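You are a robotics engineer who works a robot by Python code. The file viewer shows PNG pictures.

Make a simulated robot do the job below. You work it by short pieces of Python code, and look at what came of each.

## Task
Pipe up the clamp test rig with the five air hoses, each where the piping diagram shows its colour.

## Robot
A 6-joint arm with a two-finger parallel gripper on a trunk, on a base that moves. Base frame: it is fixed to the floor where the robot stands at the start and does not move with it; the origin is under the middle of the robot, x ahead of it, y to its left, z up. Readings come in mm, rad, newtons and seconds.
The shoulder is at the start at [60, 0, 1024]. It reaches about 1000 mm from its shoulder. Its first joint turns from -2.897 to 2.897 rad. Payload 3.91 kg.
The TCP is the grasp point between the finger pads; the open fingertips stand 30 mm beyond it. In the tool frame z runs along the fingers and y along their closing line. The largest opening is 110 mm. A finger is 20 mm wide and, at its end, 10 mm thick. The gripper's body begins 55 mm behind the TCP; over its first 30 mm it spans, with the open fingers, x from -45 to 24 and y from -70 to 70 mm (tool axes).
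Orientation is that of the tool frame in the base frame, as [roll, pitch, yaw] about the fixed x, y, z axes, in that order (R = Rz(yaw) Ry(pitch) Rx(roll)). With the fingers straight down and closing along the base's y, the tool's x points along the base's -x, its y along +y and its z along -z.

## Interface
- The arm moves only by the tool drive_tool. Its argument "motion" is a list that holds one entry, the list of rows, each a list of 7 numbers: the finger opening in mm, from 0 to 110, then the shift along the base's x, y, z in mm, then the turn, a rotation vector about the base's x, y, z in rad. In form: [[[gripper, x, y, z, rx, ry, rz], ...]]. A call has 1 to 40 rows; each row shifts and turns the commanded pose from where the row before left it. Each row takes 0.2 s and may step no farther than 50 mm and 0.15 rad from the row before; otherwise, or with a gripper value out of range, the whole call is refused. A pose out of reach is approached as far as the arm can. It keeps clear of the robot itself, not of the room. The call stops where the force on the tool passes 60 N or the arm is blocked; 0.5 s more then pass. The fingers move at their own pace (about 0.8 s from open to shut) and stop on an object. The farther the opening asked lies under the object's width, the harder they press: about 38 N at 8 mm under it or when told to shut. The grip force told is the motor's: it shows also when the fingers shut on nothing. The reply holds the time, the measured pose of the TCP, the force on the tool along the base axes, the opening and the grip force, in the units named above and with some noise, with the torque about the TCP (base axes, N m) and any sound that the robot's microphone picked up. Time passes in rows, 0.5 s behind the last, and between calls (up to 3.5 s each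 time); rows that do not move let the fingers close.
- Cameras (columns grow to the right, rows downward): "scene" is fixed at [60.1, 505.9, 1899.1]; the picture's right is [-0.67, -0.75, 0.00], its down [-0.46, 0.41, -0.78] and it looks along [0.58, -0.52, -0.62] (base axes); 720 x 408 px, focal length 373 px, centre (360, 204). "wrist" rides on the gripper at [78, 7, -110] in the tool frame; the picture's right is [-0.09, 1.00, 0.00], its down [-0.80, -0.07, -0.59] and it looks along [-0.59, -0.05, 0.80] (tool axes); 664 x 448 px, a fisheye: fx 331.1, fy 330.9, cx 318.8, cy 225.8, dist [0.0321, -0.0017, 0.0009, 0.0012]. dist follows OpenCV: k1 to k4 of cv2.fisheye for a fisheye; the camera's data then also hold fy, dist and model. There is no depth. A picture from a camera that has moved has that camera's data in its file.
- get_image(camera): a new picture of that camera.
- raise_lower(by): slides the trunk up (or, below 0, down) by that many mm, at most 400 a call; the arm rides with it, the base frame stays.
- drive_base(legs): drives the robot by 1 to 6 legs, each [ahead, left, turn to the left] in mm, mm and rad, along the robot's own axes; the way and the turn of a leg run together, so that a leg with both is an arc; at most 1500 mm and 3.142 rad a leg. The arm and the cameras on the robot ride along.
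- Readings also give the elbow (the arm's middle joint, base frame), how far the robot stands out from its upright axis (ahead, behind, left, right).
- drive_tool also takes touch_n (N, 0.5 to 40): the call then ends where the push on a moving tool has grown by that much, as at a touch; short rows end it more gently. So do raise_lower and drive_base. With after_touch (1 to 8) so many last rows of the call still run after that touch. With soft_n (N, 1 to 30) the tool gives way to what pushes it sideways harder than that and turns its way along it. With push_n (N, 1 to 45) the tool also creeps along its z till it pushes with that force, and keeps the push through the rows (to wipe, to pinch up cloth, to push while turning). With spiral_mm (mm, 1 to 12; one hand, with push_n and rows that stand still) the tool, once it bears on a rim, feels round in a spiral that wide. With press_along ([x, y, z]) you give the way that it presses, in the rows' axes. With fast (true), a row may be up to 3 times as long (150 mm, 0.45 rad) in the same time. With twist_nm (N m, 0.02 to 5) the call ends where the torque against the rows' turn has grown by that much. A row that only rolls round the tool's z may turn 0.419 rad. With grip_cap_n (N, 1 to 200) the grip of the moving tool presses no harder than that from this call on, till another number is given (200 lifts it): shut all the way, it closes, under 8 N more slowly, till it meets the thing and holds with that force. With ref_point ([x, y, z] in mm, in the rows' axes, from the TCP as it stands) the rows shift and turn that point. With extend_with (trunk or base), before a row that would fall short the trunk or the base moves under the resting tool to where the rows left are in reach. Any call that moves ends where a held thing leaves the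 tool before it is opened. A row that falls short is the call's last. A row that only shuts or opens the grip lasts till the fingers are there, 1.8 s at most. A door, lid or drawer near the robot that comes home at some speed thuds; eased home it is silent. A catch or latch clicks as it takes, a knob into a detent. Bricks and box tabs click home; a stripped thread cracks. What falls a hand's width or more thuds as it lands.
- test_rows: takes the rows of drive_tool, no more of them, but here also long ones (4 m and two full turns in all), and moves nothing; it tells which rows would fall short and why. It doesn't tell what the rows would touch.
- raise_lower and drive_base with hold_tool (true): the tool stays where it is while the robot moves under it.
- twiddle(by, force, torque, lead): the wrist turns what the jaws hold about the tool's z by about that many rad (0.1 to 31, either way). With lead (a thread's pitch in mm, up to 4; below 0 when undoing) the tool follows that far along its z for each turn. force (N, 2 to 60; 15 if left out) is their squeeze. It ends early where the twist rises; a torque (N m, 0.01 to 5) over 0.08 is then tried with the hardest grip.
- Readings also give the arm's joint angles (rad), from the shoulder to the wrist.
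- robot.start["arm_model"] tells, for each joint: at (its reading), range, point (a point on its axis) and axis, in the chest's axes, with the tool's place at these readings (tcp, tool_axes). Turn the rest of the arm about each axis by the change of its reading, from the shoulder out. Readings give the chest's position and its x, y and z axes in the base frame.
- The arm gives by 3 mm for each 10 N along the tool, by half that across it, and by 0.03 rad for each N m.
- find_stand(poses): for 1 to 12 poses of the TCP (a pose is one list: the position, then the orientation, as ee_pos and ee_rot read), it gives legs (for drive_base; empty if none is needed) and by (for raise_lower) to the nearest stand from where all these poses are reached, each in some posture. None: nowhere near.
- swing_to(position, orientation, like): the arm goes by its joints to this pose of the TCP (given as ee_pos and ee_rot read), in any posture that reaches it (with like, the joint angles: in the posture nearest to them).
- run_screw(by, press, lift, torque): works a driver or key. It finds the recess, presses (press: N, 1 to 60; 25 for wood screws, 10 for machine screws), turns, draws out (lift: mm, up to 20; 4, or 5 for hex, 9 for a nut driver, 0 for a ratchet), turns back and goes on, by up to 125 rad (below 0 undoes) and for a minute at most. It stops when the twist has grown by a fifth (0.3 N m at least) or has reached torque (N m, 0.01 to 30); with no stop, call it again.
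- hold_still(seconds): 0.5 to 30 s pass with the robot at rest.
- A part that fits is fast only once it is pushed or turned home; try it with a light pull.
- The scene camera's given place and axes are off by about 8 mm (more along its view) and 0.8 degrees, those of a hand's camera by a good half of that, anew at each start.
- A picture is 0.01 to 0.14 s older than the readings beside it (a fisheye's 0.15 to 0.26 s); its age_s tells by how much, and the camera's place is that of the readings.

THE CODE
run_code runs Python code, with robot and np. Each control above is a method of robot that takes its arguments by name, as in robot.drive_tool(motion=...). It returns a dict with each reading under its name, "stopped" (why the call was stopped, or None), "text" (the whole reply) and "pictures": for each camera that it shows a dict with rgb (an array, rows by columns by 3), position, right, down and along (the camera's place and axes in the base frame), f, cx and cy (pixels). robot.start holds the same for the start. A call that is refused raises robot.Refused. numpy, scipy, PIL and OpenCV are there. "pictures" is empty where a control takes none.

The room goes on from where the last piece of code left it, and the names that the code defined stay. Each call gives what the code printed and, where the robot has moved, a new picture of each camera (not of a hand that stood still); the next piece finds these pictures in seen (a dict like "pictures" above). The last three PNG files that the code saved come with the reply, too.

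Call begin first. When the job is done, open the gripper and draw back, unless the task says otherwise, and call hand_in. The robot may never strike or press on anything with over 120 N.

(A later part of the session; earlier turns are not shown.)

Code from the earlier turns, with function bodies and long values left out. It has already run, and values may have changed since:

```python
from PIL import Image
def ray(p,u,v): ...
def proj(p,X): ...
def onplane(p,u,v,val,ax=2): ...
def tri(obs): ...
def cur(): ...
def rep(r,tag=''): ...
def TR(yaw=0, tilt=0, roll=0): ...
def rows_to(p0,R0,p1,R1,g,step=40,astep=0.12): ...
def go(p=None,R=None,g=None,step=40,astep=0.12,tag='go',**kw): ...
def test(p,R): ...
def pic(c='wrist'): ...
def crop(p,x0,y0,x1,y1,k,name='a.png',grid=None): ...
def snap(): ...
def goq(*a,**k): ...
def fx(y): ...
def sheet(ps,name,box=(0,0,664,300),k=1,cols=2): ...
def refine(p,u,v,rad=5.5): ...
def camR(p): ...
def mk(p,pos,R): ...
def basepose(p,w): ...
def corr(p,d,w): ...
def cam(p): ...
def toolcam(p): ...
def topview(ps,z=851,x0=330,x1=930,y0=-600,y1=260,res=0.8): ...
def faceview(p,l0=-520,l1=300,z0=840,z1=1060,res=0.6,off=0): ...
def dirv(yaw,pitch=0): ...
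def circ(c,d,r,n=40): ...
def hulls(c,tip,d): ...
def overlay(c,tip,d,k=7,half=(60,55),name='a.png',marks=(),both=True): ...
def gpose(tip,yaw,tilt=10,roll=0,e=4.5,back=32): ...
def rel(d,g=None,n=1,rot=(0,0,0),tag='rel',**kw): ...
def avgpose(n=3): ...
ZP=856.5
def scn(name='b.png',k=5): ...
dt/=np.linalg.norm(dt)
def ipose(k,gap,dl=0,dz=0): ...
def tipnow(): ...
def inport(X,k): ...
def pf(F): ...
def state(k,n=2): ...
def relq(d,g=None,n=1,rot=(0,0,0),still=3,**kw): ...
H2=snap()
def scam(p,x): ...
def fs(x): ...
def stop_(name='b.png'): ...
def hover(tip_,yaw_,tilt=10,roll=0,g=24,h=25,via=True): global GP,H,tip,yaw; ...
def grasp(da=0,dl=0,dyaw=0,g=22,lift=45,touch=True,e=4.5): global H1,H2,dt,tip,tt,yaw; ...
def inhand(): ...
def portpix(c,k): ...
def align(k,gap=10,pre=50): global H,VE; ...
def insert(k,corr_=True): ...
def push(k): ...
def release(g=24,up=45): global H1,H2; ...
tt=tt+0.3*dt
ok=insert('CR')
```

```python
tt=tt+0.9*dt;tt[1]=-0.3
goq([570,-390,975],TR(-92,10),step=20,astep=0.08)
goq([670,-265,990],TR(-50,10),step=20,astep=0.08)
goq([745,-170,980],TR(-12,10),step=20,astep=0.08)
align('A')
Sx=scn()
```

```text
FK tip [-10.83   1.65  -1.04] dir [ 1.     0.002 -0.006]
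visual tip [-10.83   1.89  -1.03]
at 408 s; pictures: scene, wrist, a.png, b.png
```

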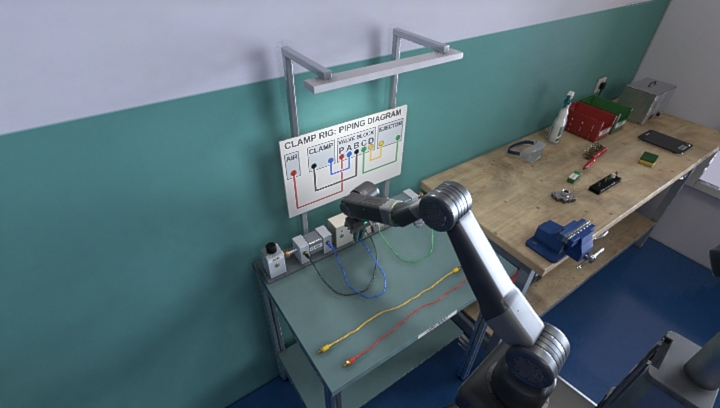

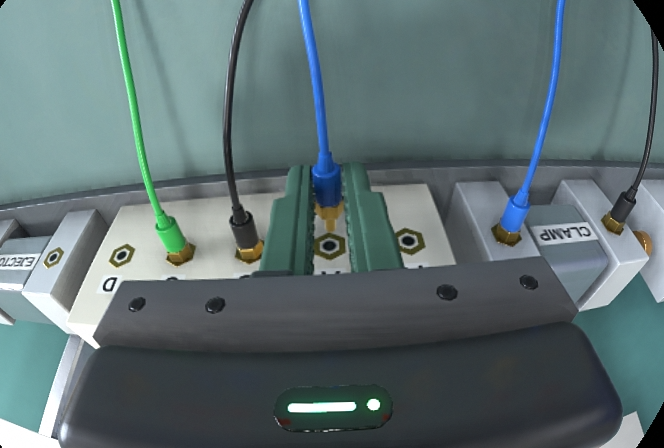

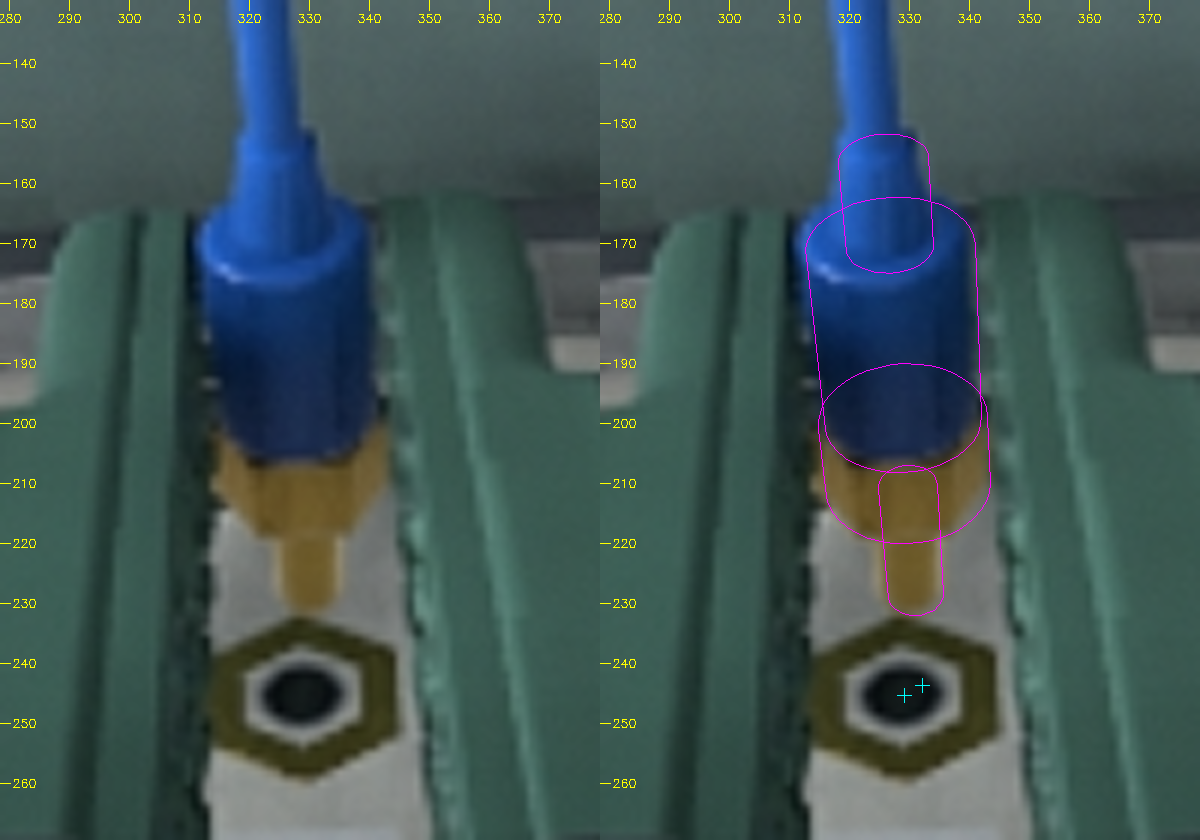

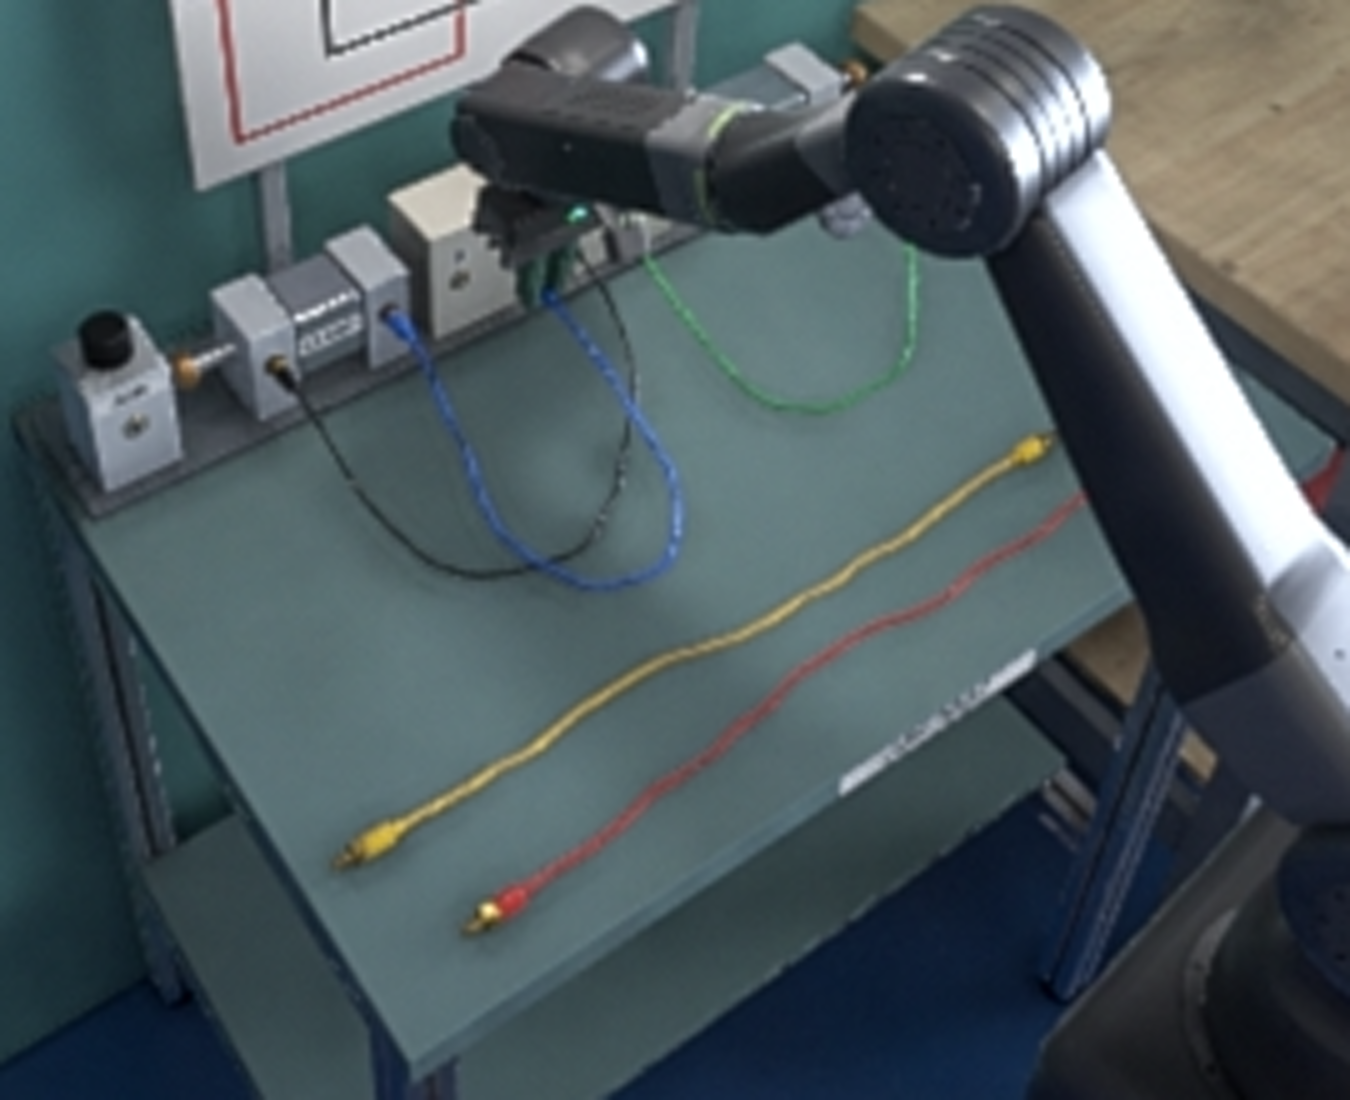

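```python
VE[1]=1.5
ok=insert('A');print(ok)
if ok:
    release();Image.open('a.png').save('c.png')
    goq([760,-170,1030],None)
    goq([560,-330,1020],TR(-70,10))
    hover((491.8,-400),-97.3)
```

```text
pre [-3.47 -0.76  0.26] [-0.2  0.1 -0.2] []
touch [ 6.85  0.69 -0.09] [-3.2 -0.2 -1.6]
 push [7.79 0.93 0.18] [-5.1 -0.2  0.6] 13.3 []
 push [8.67 0.6  0.36] [-3.6 -0.1  0.4] 13.3 []
 push [9.72 1.38 0.73] [-6.1 -0.6  0.5] 13.3 []
 push [11.28  1.45 -0.75] [-8.2 -0.3  0.3] 13.3 []
 push [11.47  1.38 -0.68] [-10.5  -0.4   0.5] 13.3 []
 push [11.89  1.48 -0.79] [-12.8  -0.6   0.5] 13.3 []
 push [15.53  0.41 -0.48] [-10.1   0.    1.2] 13.3 ['heard: snap']
 push [15.72  1.24  0.22] [-11.3  -0.3   1. ] 13.3 []
 push [15.75  1.22  0.11] [-14.2  -0.6   1.2] 13.3 []
 push [15.81  1.11 -0.06] [-17.2  -0.7   1.3] 13.3 []
 ease [15.92  1.24 -0.03] [-2.2  1.3 -0.5]
 pull [15.81  1.12  0.07] [ 1.2  0.8 -1. ] []
 pull [16.56  0.3  -0.56] [ 5.4  0.8 -1.4] []
 home [15.6   0.75 -0.23] [-15.    0.6   1.4] []
 rest [15.64  0.58 -0.1 ] [-2.   1.3 -0.3]
True
open [-0.3  0.2 -0.2] 24.3 []
up [-0.2  0.2  0.1] []
[494.6, -359.3, 906.4] [0.26, 0.597, 0.0, 1.854, -0.276, 0.691, 1.649]
at 443 s; pictures: scene, wrist, c.png, a.png
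```

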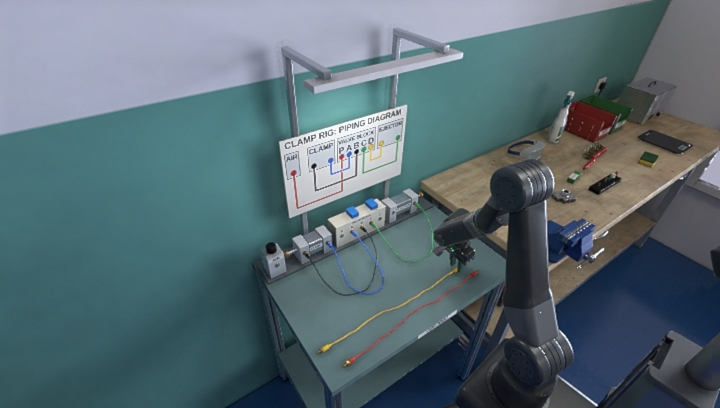

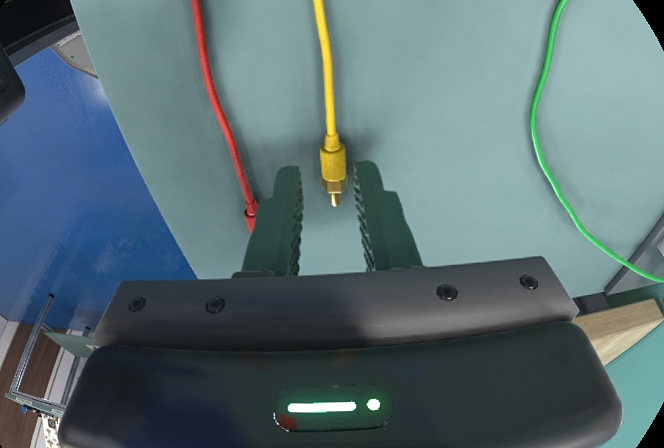

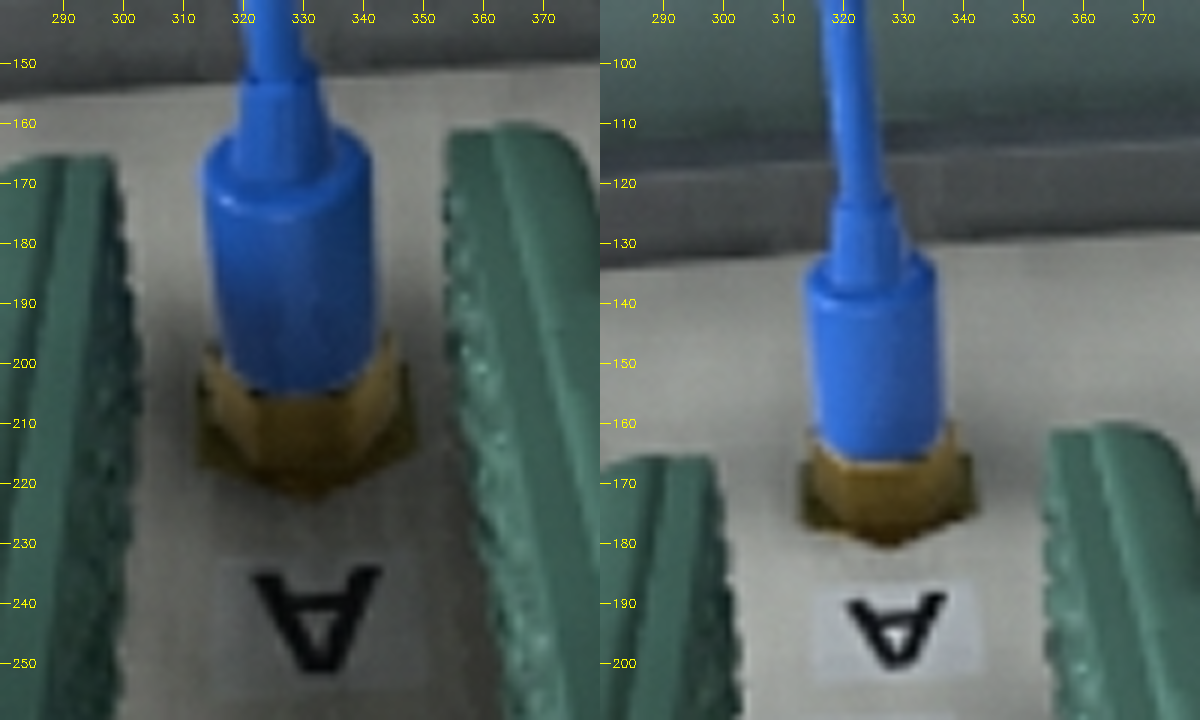

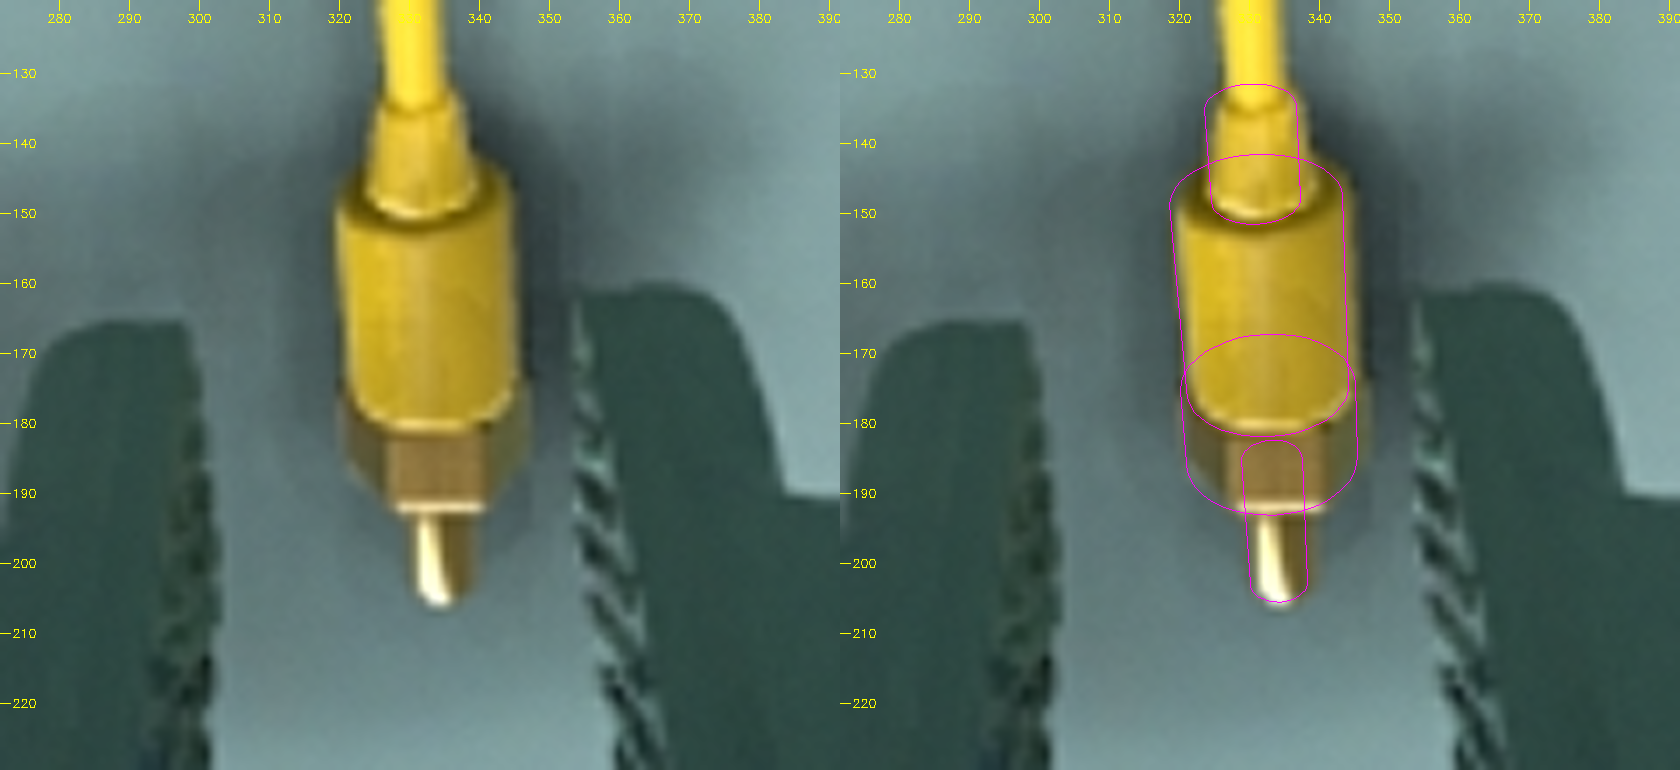

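```python
grasp(da=0.3,dl=0.8);Image.open('a.png').save('c.png')
if 10.5<H2['op']<14.5:
    goq([510,-360,1000],TR(-92,10),step=20,astep=0.08)
    goq([630,-370,1010],TR(-55,10),step=20,astep=0.08)
    goq([725,-368,985],TR(-15,10),step=20,astep=0.08)
    align('EL')
    Sx=scn()
```

```text
touch [496.3, -363.2, 882.2] planned [ 497.184 -364.266  881.613] True
grip 11.6 38.0 [ 0.2 -0.1 -0. ] []
tt [-32.565   0.821  32.148] dt [-0.985 -0.003  0.171]
lift 11.6 [0.4 0.5 1. ] []
FK tip [-11.09   0.36   1.62] dir [ 1.     0.004 -0.002]
visual tip [-11.09   0.77   0.03]
at 465 s; pictures: scene, wrist, c.png, a.png, b.png
```

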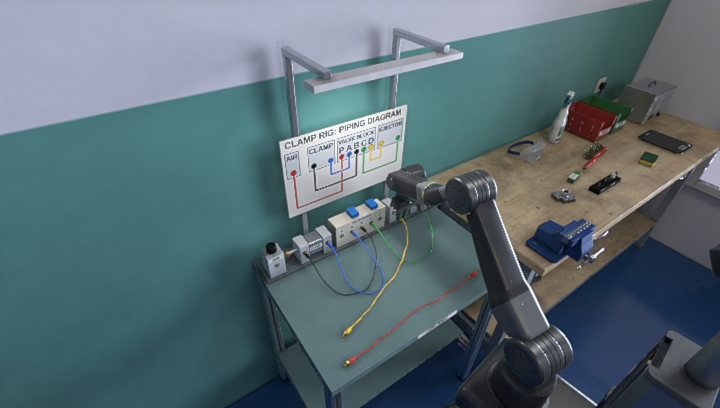

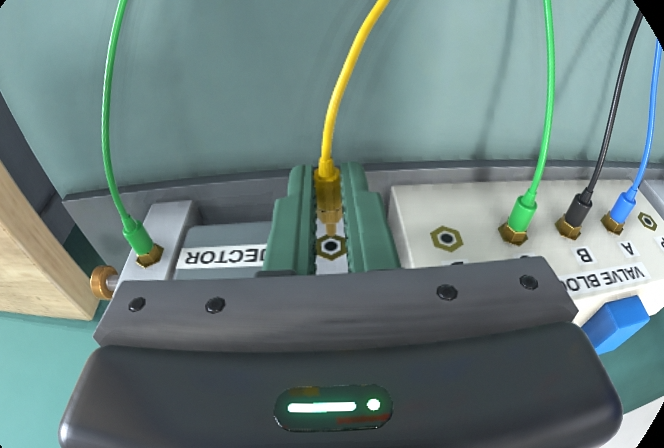

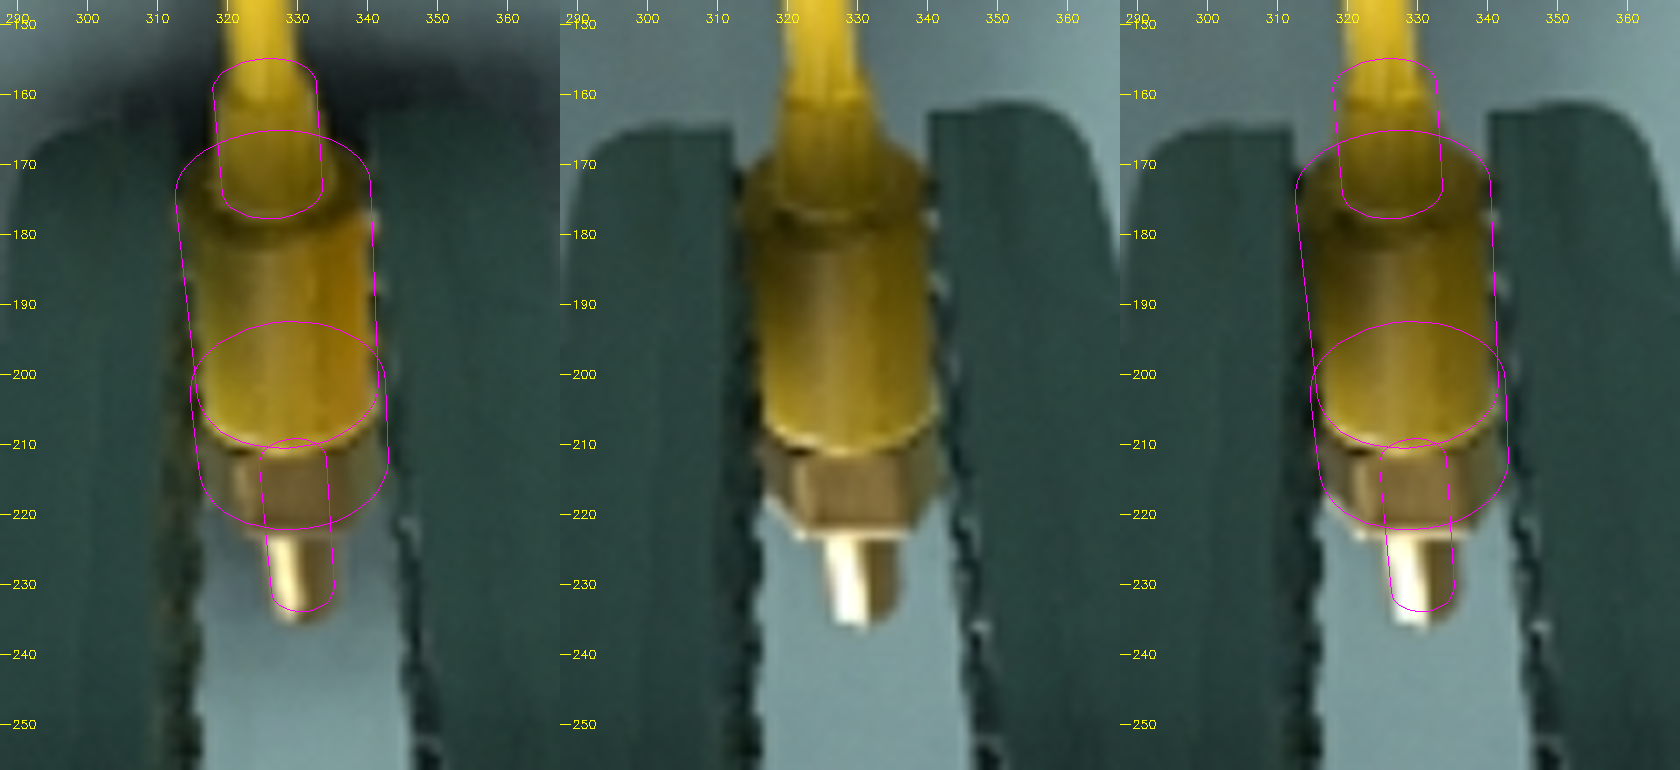

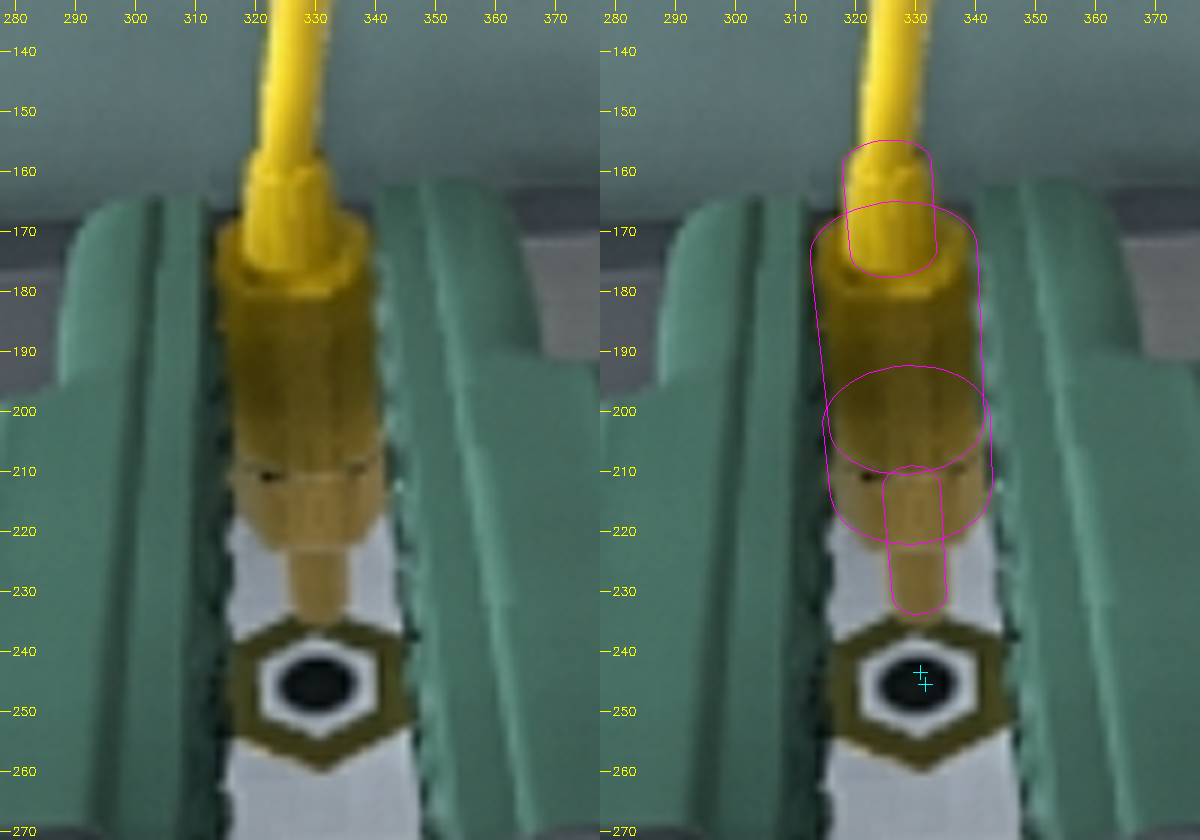

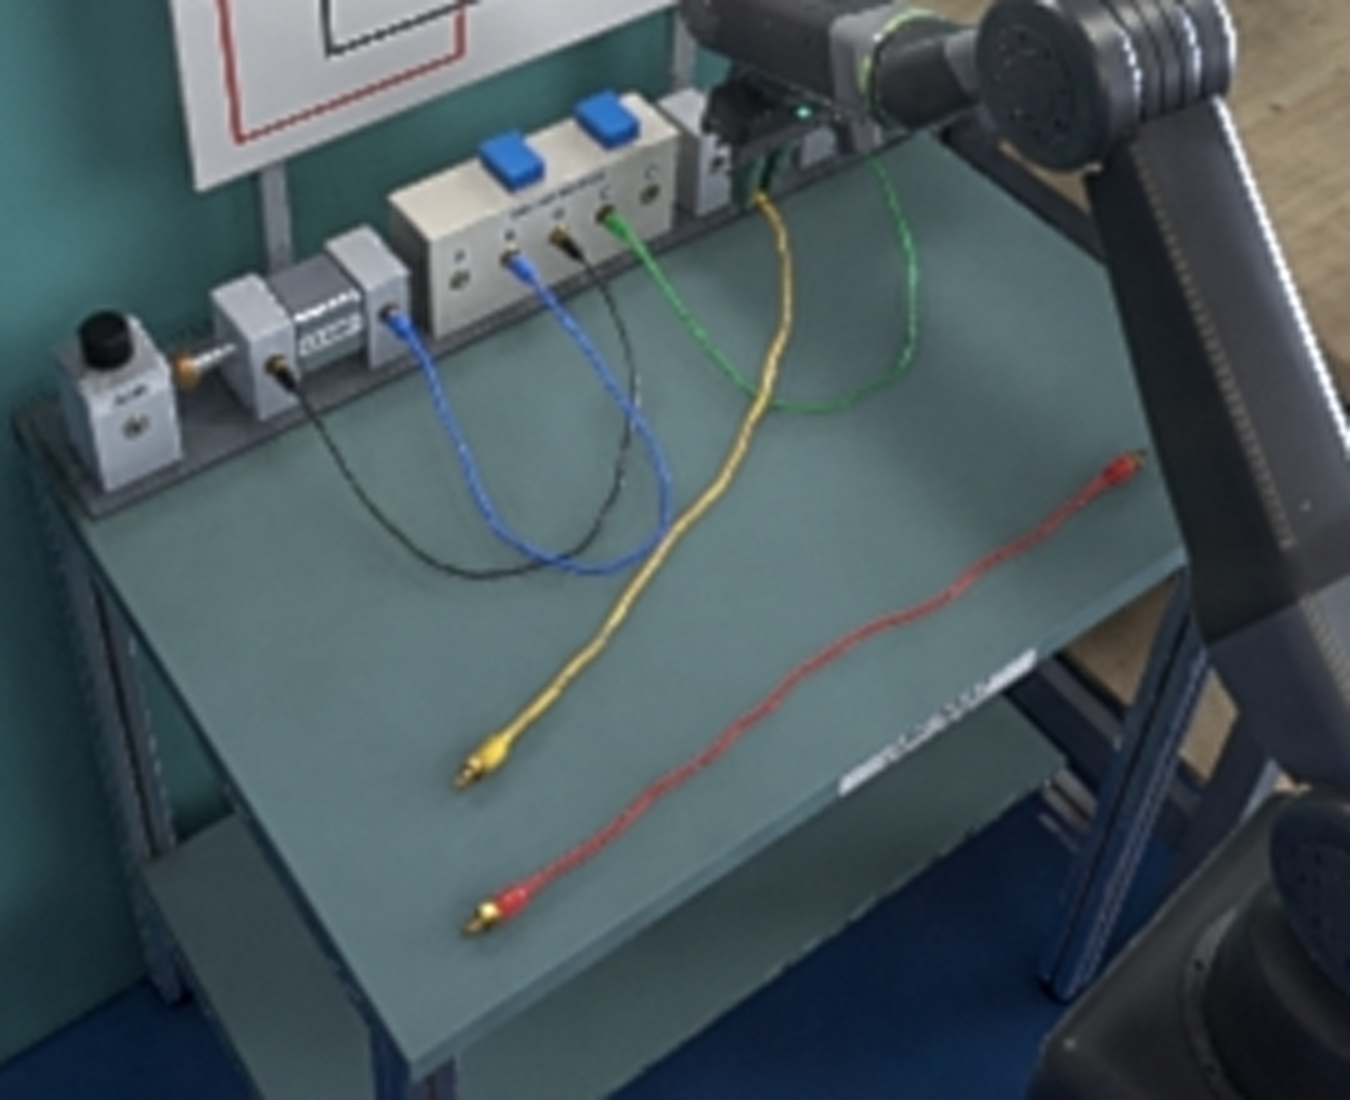

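```python
tt=tt+0.6*dt+[0,0,-0.7];VE=VE+[0.6,0,0.9]
ok=insert('EL');print(ok)
if ok:
    release()
    goq([735,-375,1030],None)
    goq([600,-100,1020],TR(50,5),g=90)
    goq([565,20,990],TR(95,0),g=90)
    H=snap();c=cam(H)
    Image.fromarray(topview(c,z=ZP,x0=440,x1=640,y0=-60,y1=200,res=0.2)).save('b.png')
```

```text
pre [-4.66  1.2   0.31] [-0.2  0.2 -0.1] []
touch [ 5.68  0.04 -1.65] [-0.8 -0.4 -0.7]
 push [ 5.78  0.07 -1.71] [-4.2 -1.2 -0.8] 11.6 []
 push [ 7.45 -0.51 -0.25] [-3.7 -1.4 -0.2] 11.6 []
 push [ 9.17 -0.28 -0.57] [-4.7 -1.1 -0.1] 11.6 []
 push [ 9.56  0.28 -0.24] [-7.3 -0.9  0.1] 11.6 []
 push [11.24 -0.29  0.16] [-10.6  -0.3   2.4] 11.6 []
 push [10.68  0.1  -0.8 ] [-11.9  -0.9   1.1] 11.6 []
 push [13.79 -0.13 -1.52] [-10.4  -0.3   1.2] 11.6 []
 push [14.88  0.01 -1.02] [-10.2  -0.7   0.9] 11.6 ['heard: snap']
 push [14.92  0.02 -1.  ] [-11.3  -0.4   0.8] 11.6 []
 push [14.95  0.06 -1.01] [-14.8  -0.1   0.8] 11.6 []
 push [14.94  0.08 -1.21] [-20.1  -0.    0.5] 11.6 []
 ease [14.88 -0.01 -0.97] [-3.4  0.2  0.3]
 pull [14.94  0.02 -0.95] [ 0.1  0.  -0.1] []
 pull [14.92 -0.03 -0.94] [ 3.3  0.3 -0.7] []
 pull [14.87 -0.04 -0.96] [ 6.1 -1.  -1.2] []
 home [15.02 -0.03 -1.05] [-14.8  -0.6   1. ] []
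 rest [14.92 -0.01 -0.89] [-1.8 -0.9 -0.2]
True
open [-0.4 -0.1  0. ] 24.2 []
up [-0.1  0.2 -0.3] []
at 500 s; pictures: scene, wrist, a.png, b.png
```

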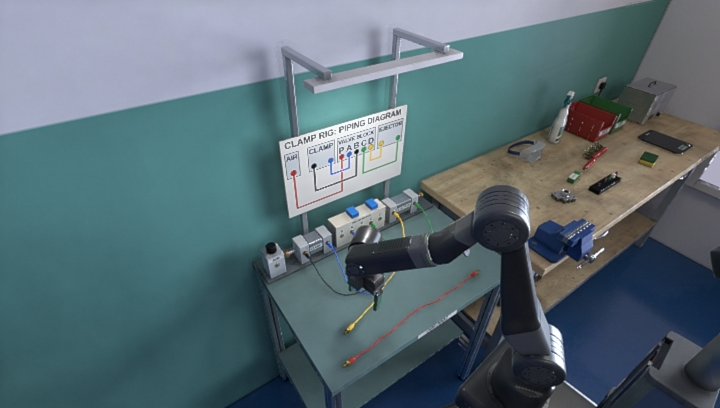

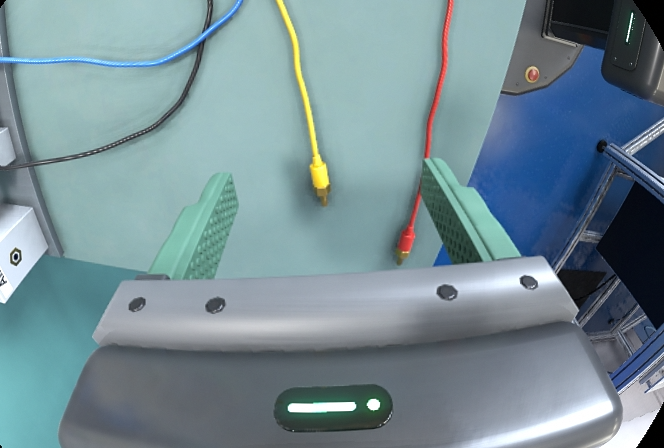

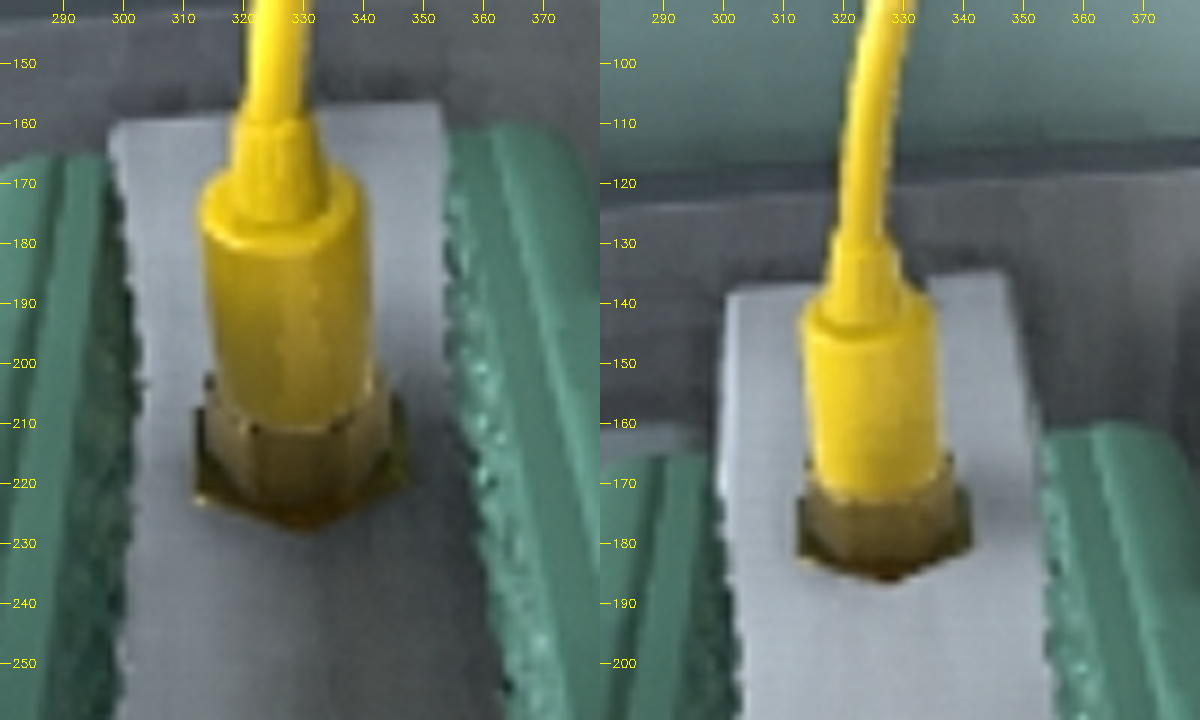

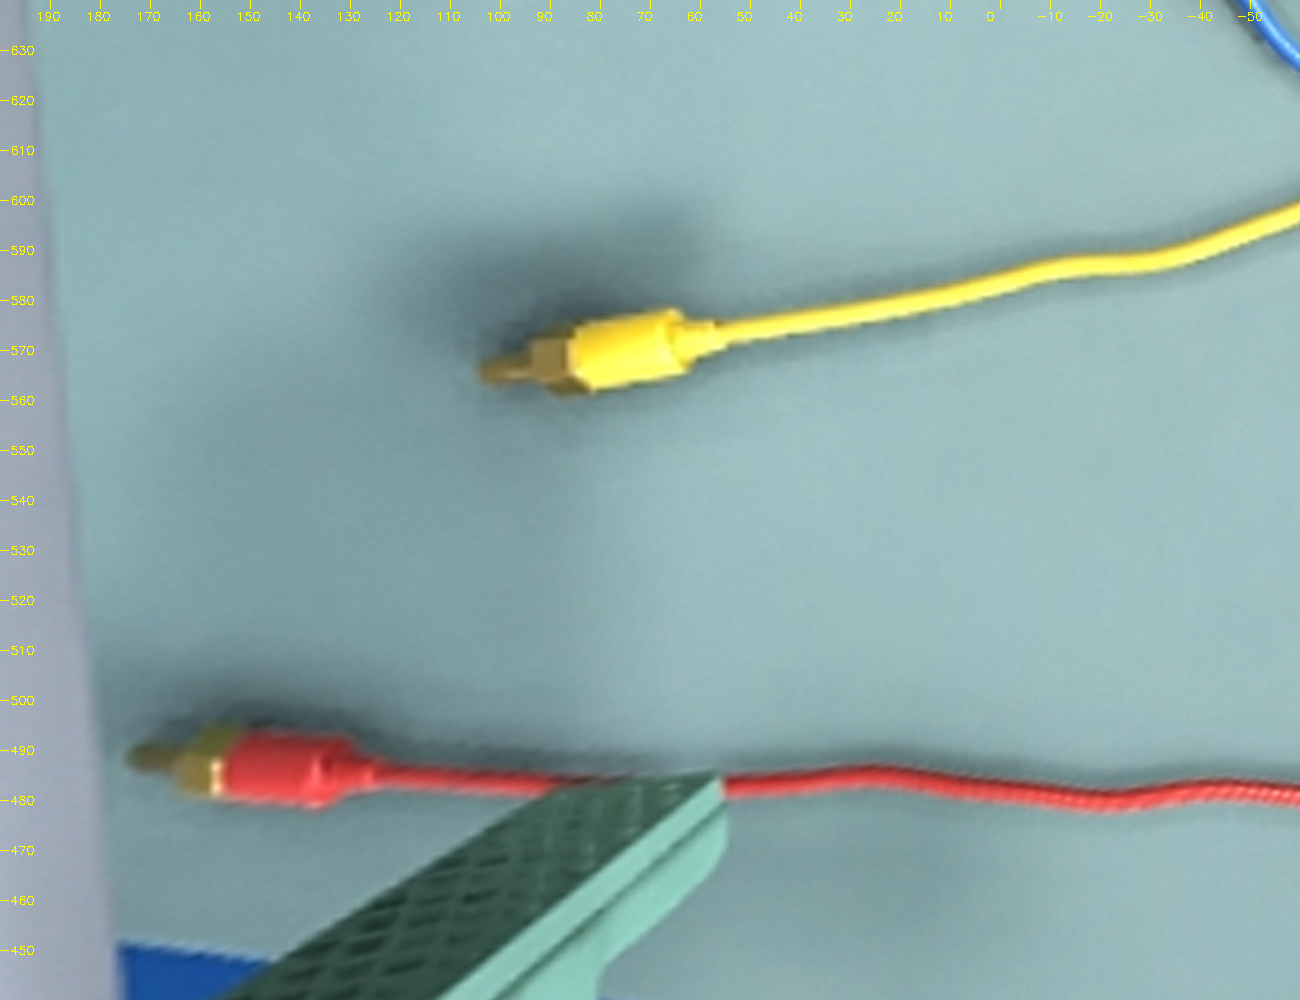

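```python
hover((565.3,104),98.9)
Sx=scn()
```

```text
[573.0, 63.8, 907.9] [-0.522, 0.709, 0.0, 1.525, 0.22, 0.859, -1.347]
at 505 s; pictures: scene, wrist, a.png, b.png
```

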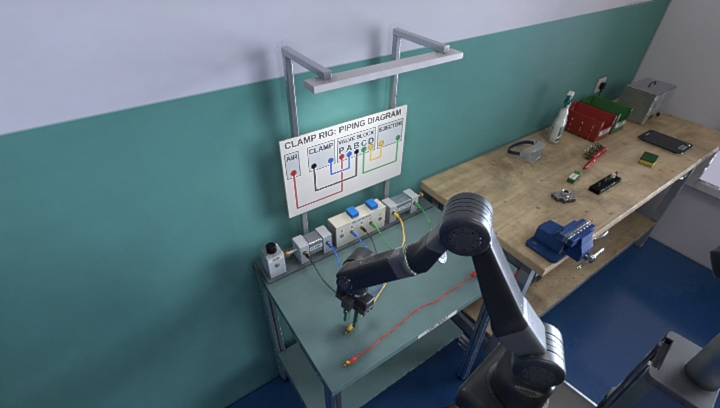

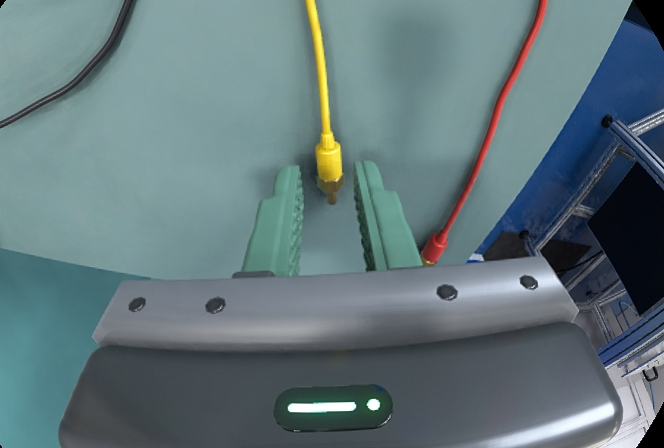

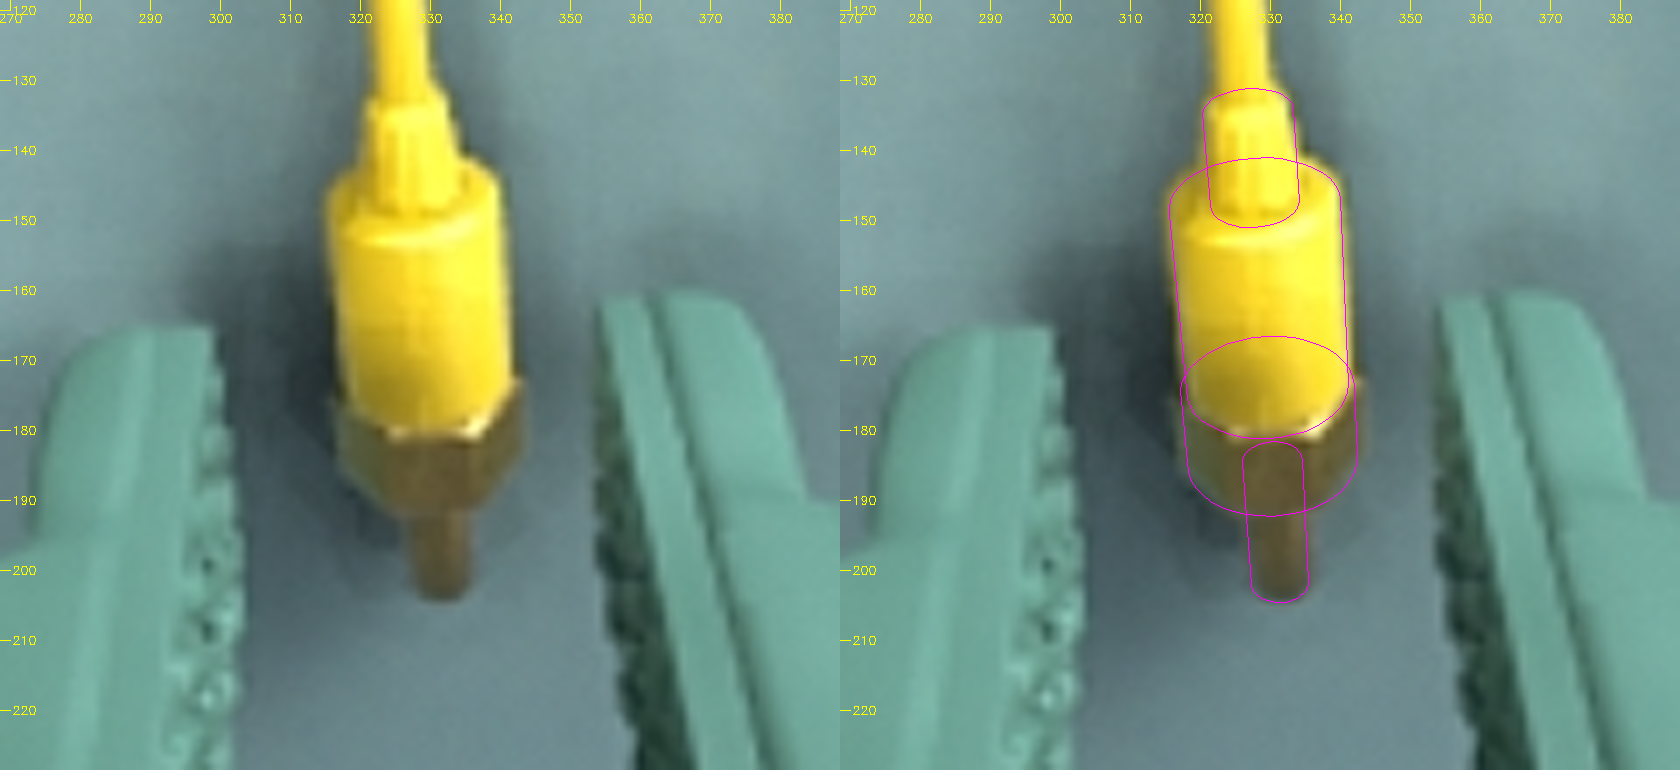

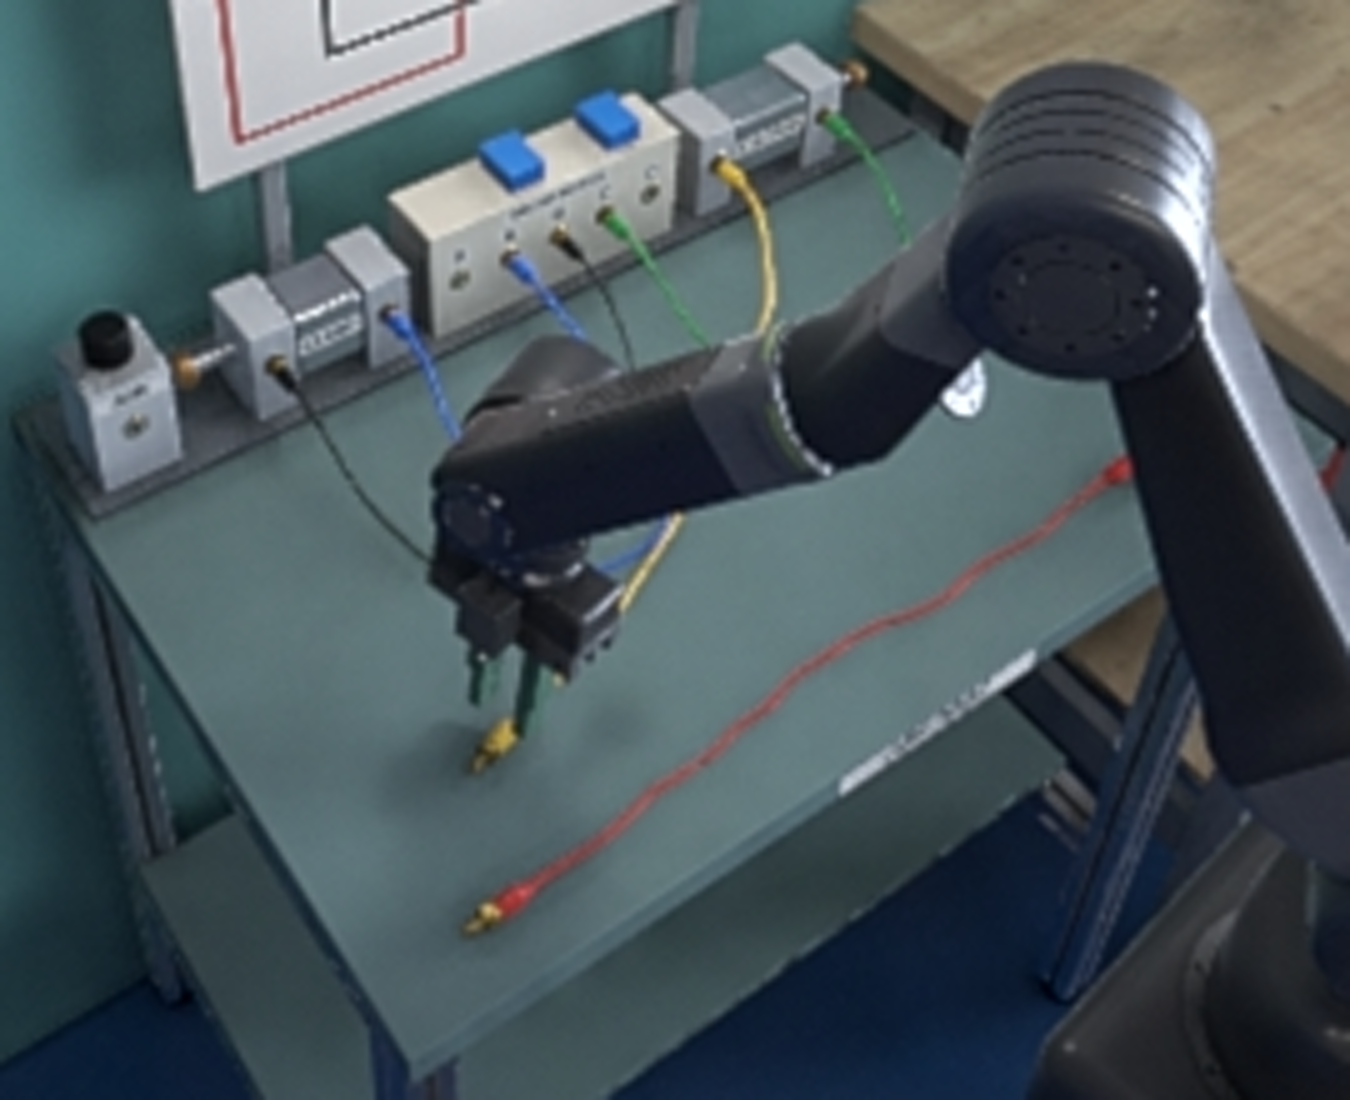

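```python
grasp(da=0.3,dl=0.5,lift=20);Image.open('a.png').save('c.png')
if 10.5<H2['op']<14.5:
    goq([548,20,915],TR(102,10),step=15,astep=0.08)
    goq([560,-50,990],TR(88,10),step=20,astep=0.08)
    goq([650,-210,1000],TR(42,10),step=20,astep=0.08)
    goq([730,-298,985],TR(0,10),step=20,astep=0.08)
    align('D')
    Sx=scn()
```

```text
touch [569.8, 67.9, 881.1] planned [570.395  68.23  881.613] True
grip 13.1 37.5 [-0.  -0.2  0.4] []
tt [-31.943  -0.369  30.732] dt [-0.985 -0.002  0.174]
lift 13.1 [0.7 0.3 0. ] []
FK tip [-11.51   1.02  -0.85] dir [ 1.    -0.001  0.005]
visual tip [-11.51   0.7    0.78]
at 528 s; pictures: scene, wrist, c.png, a.png, b.png
```

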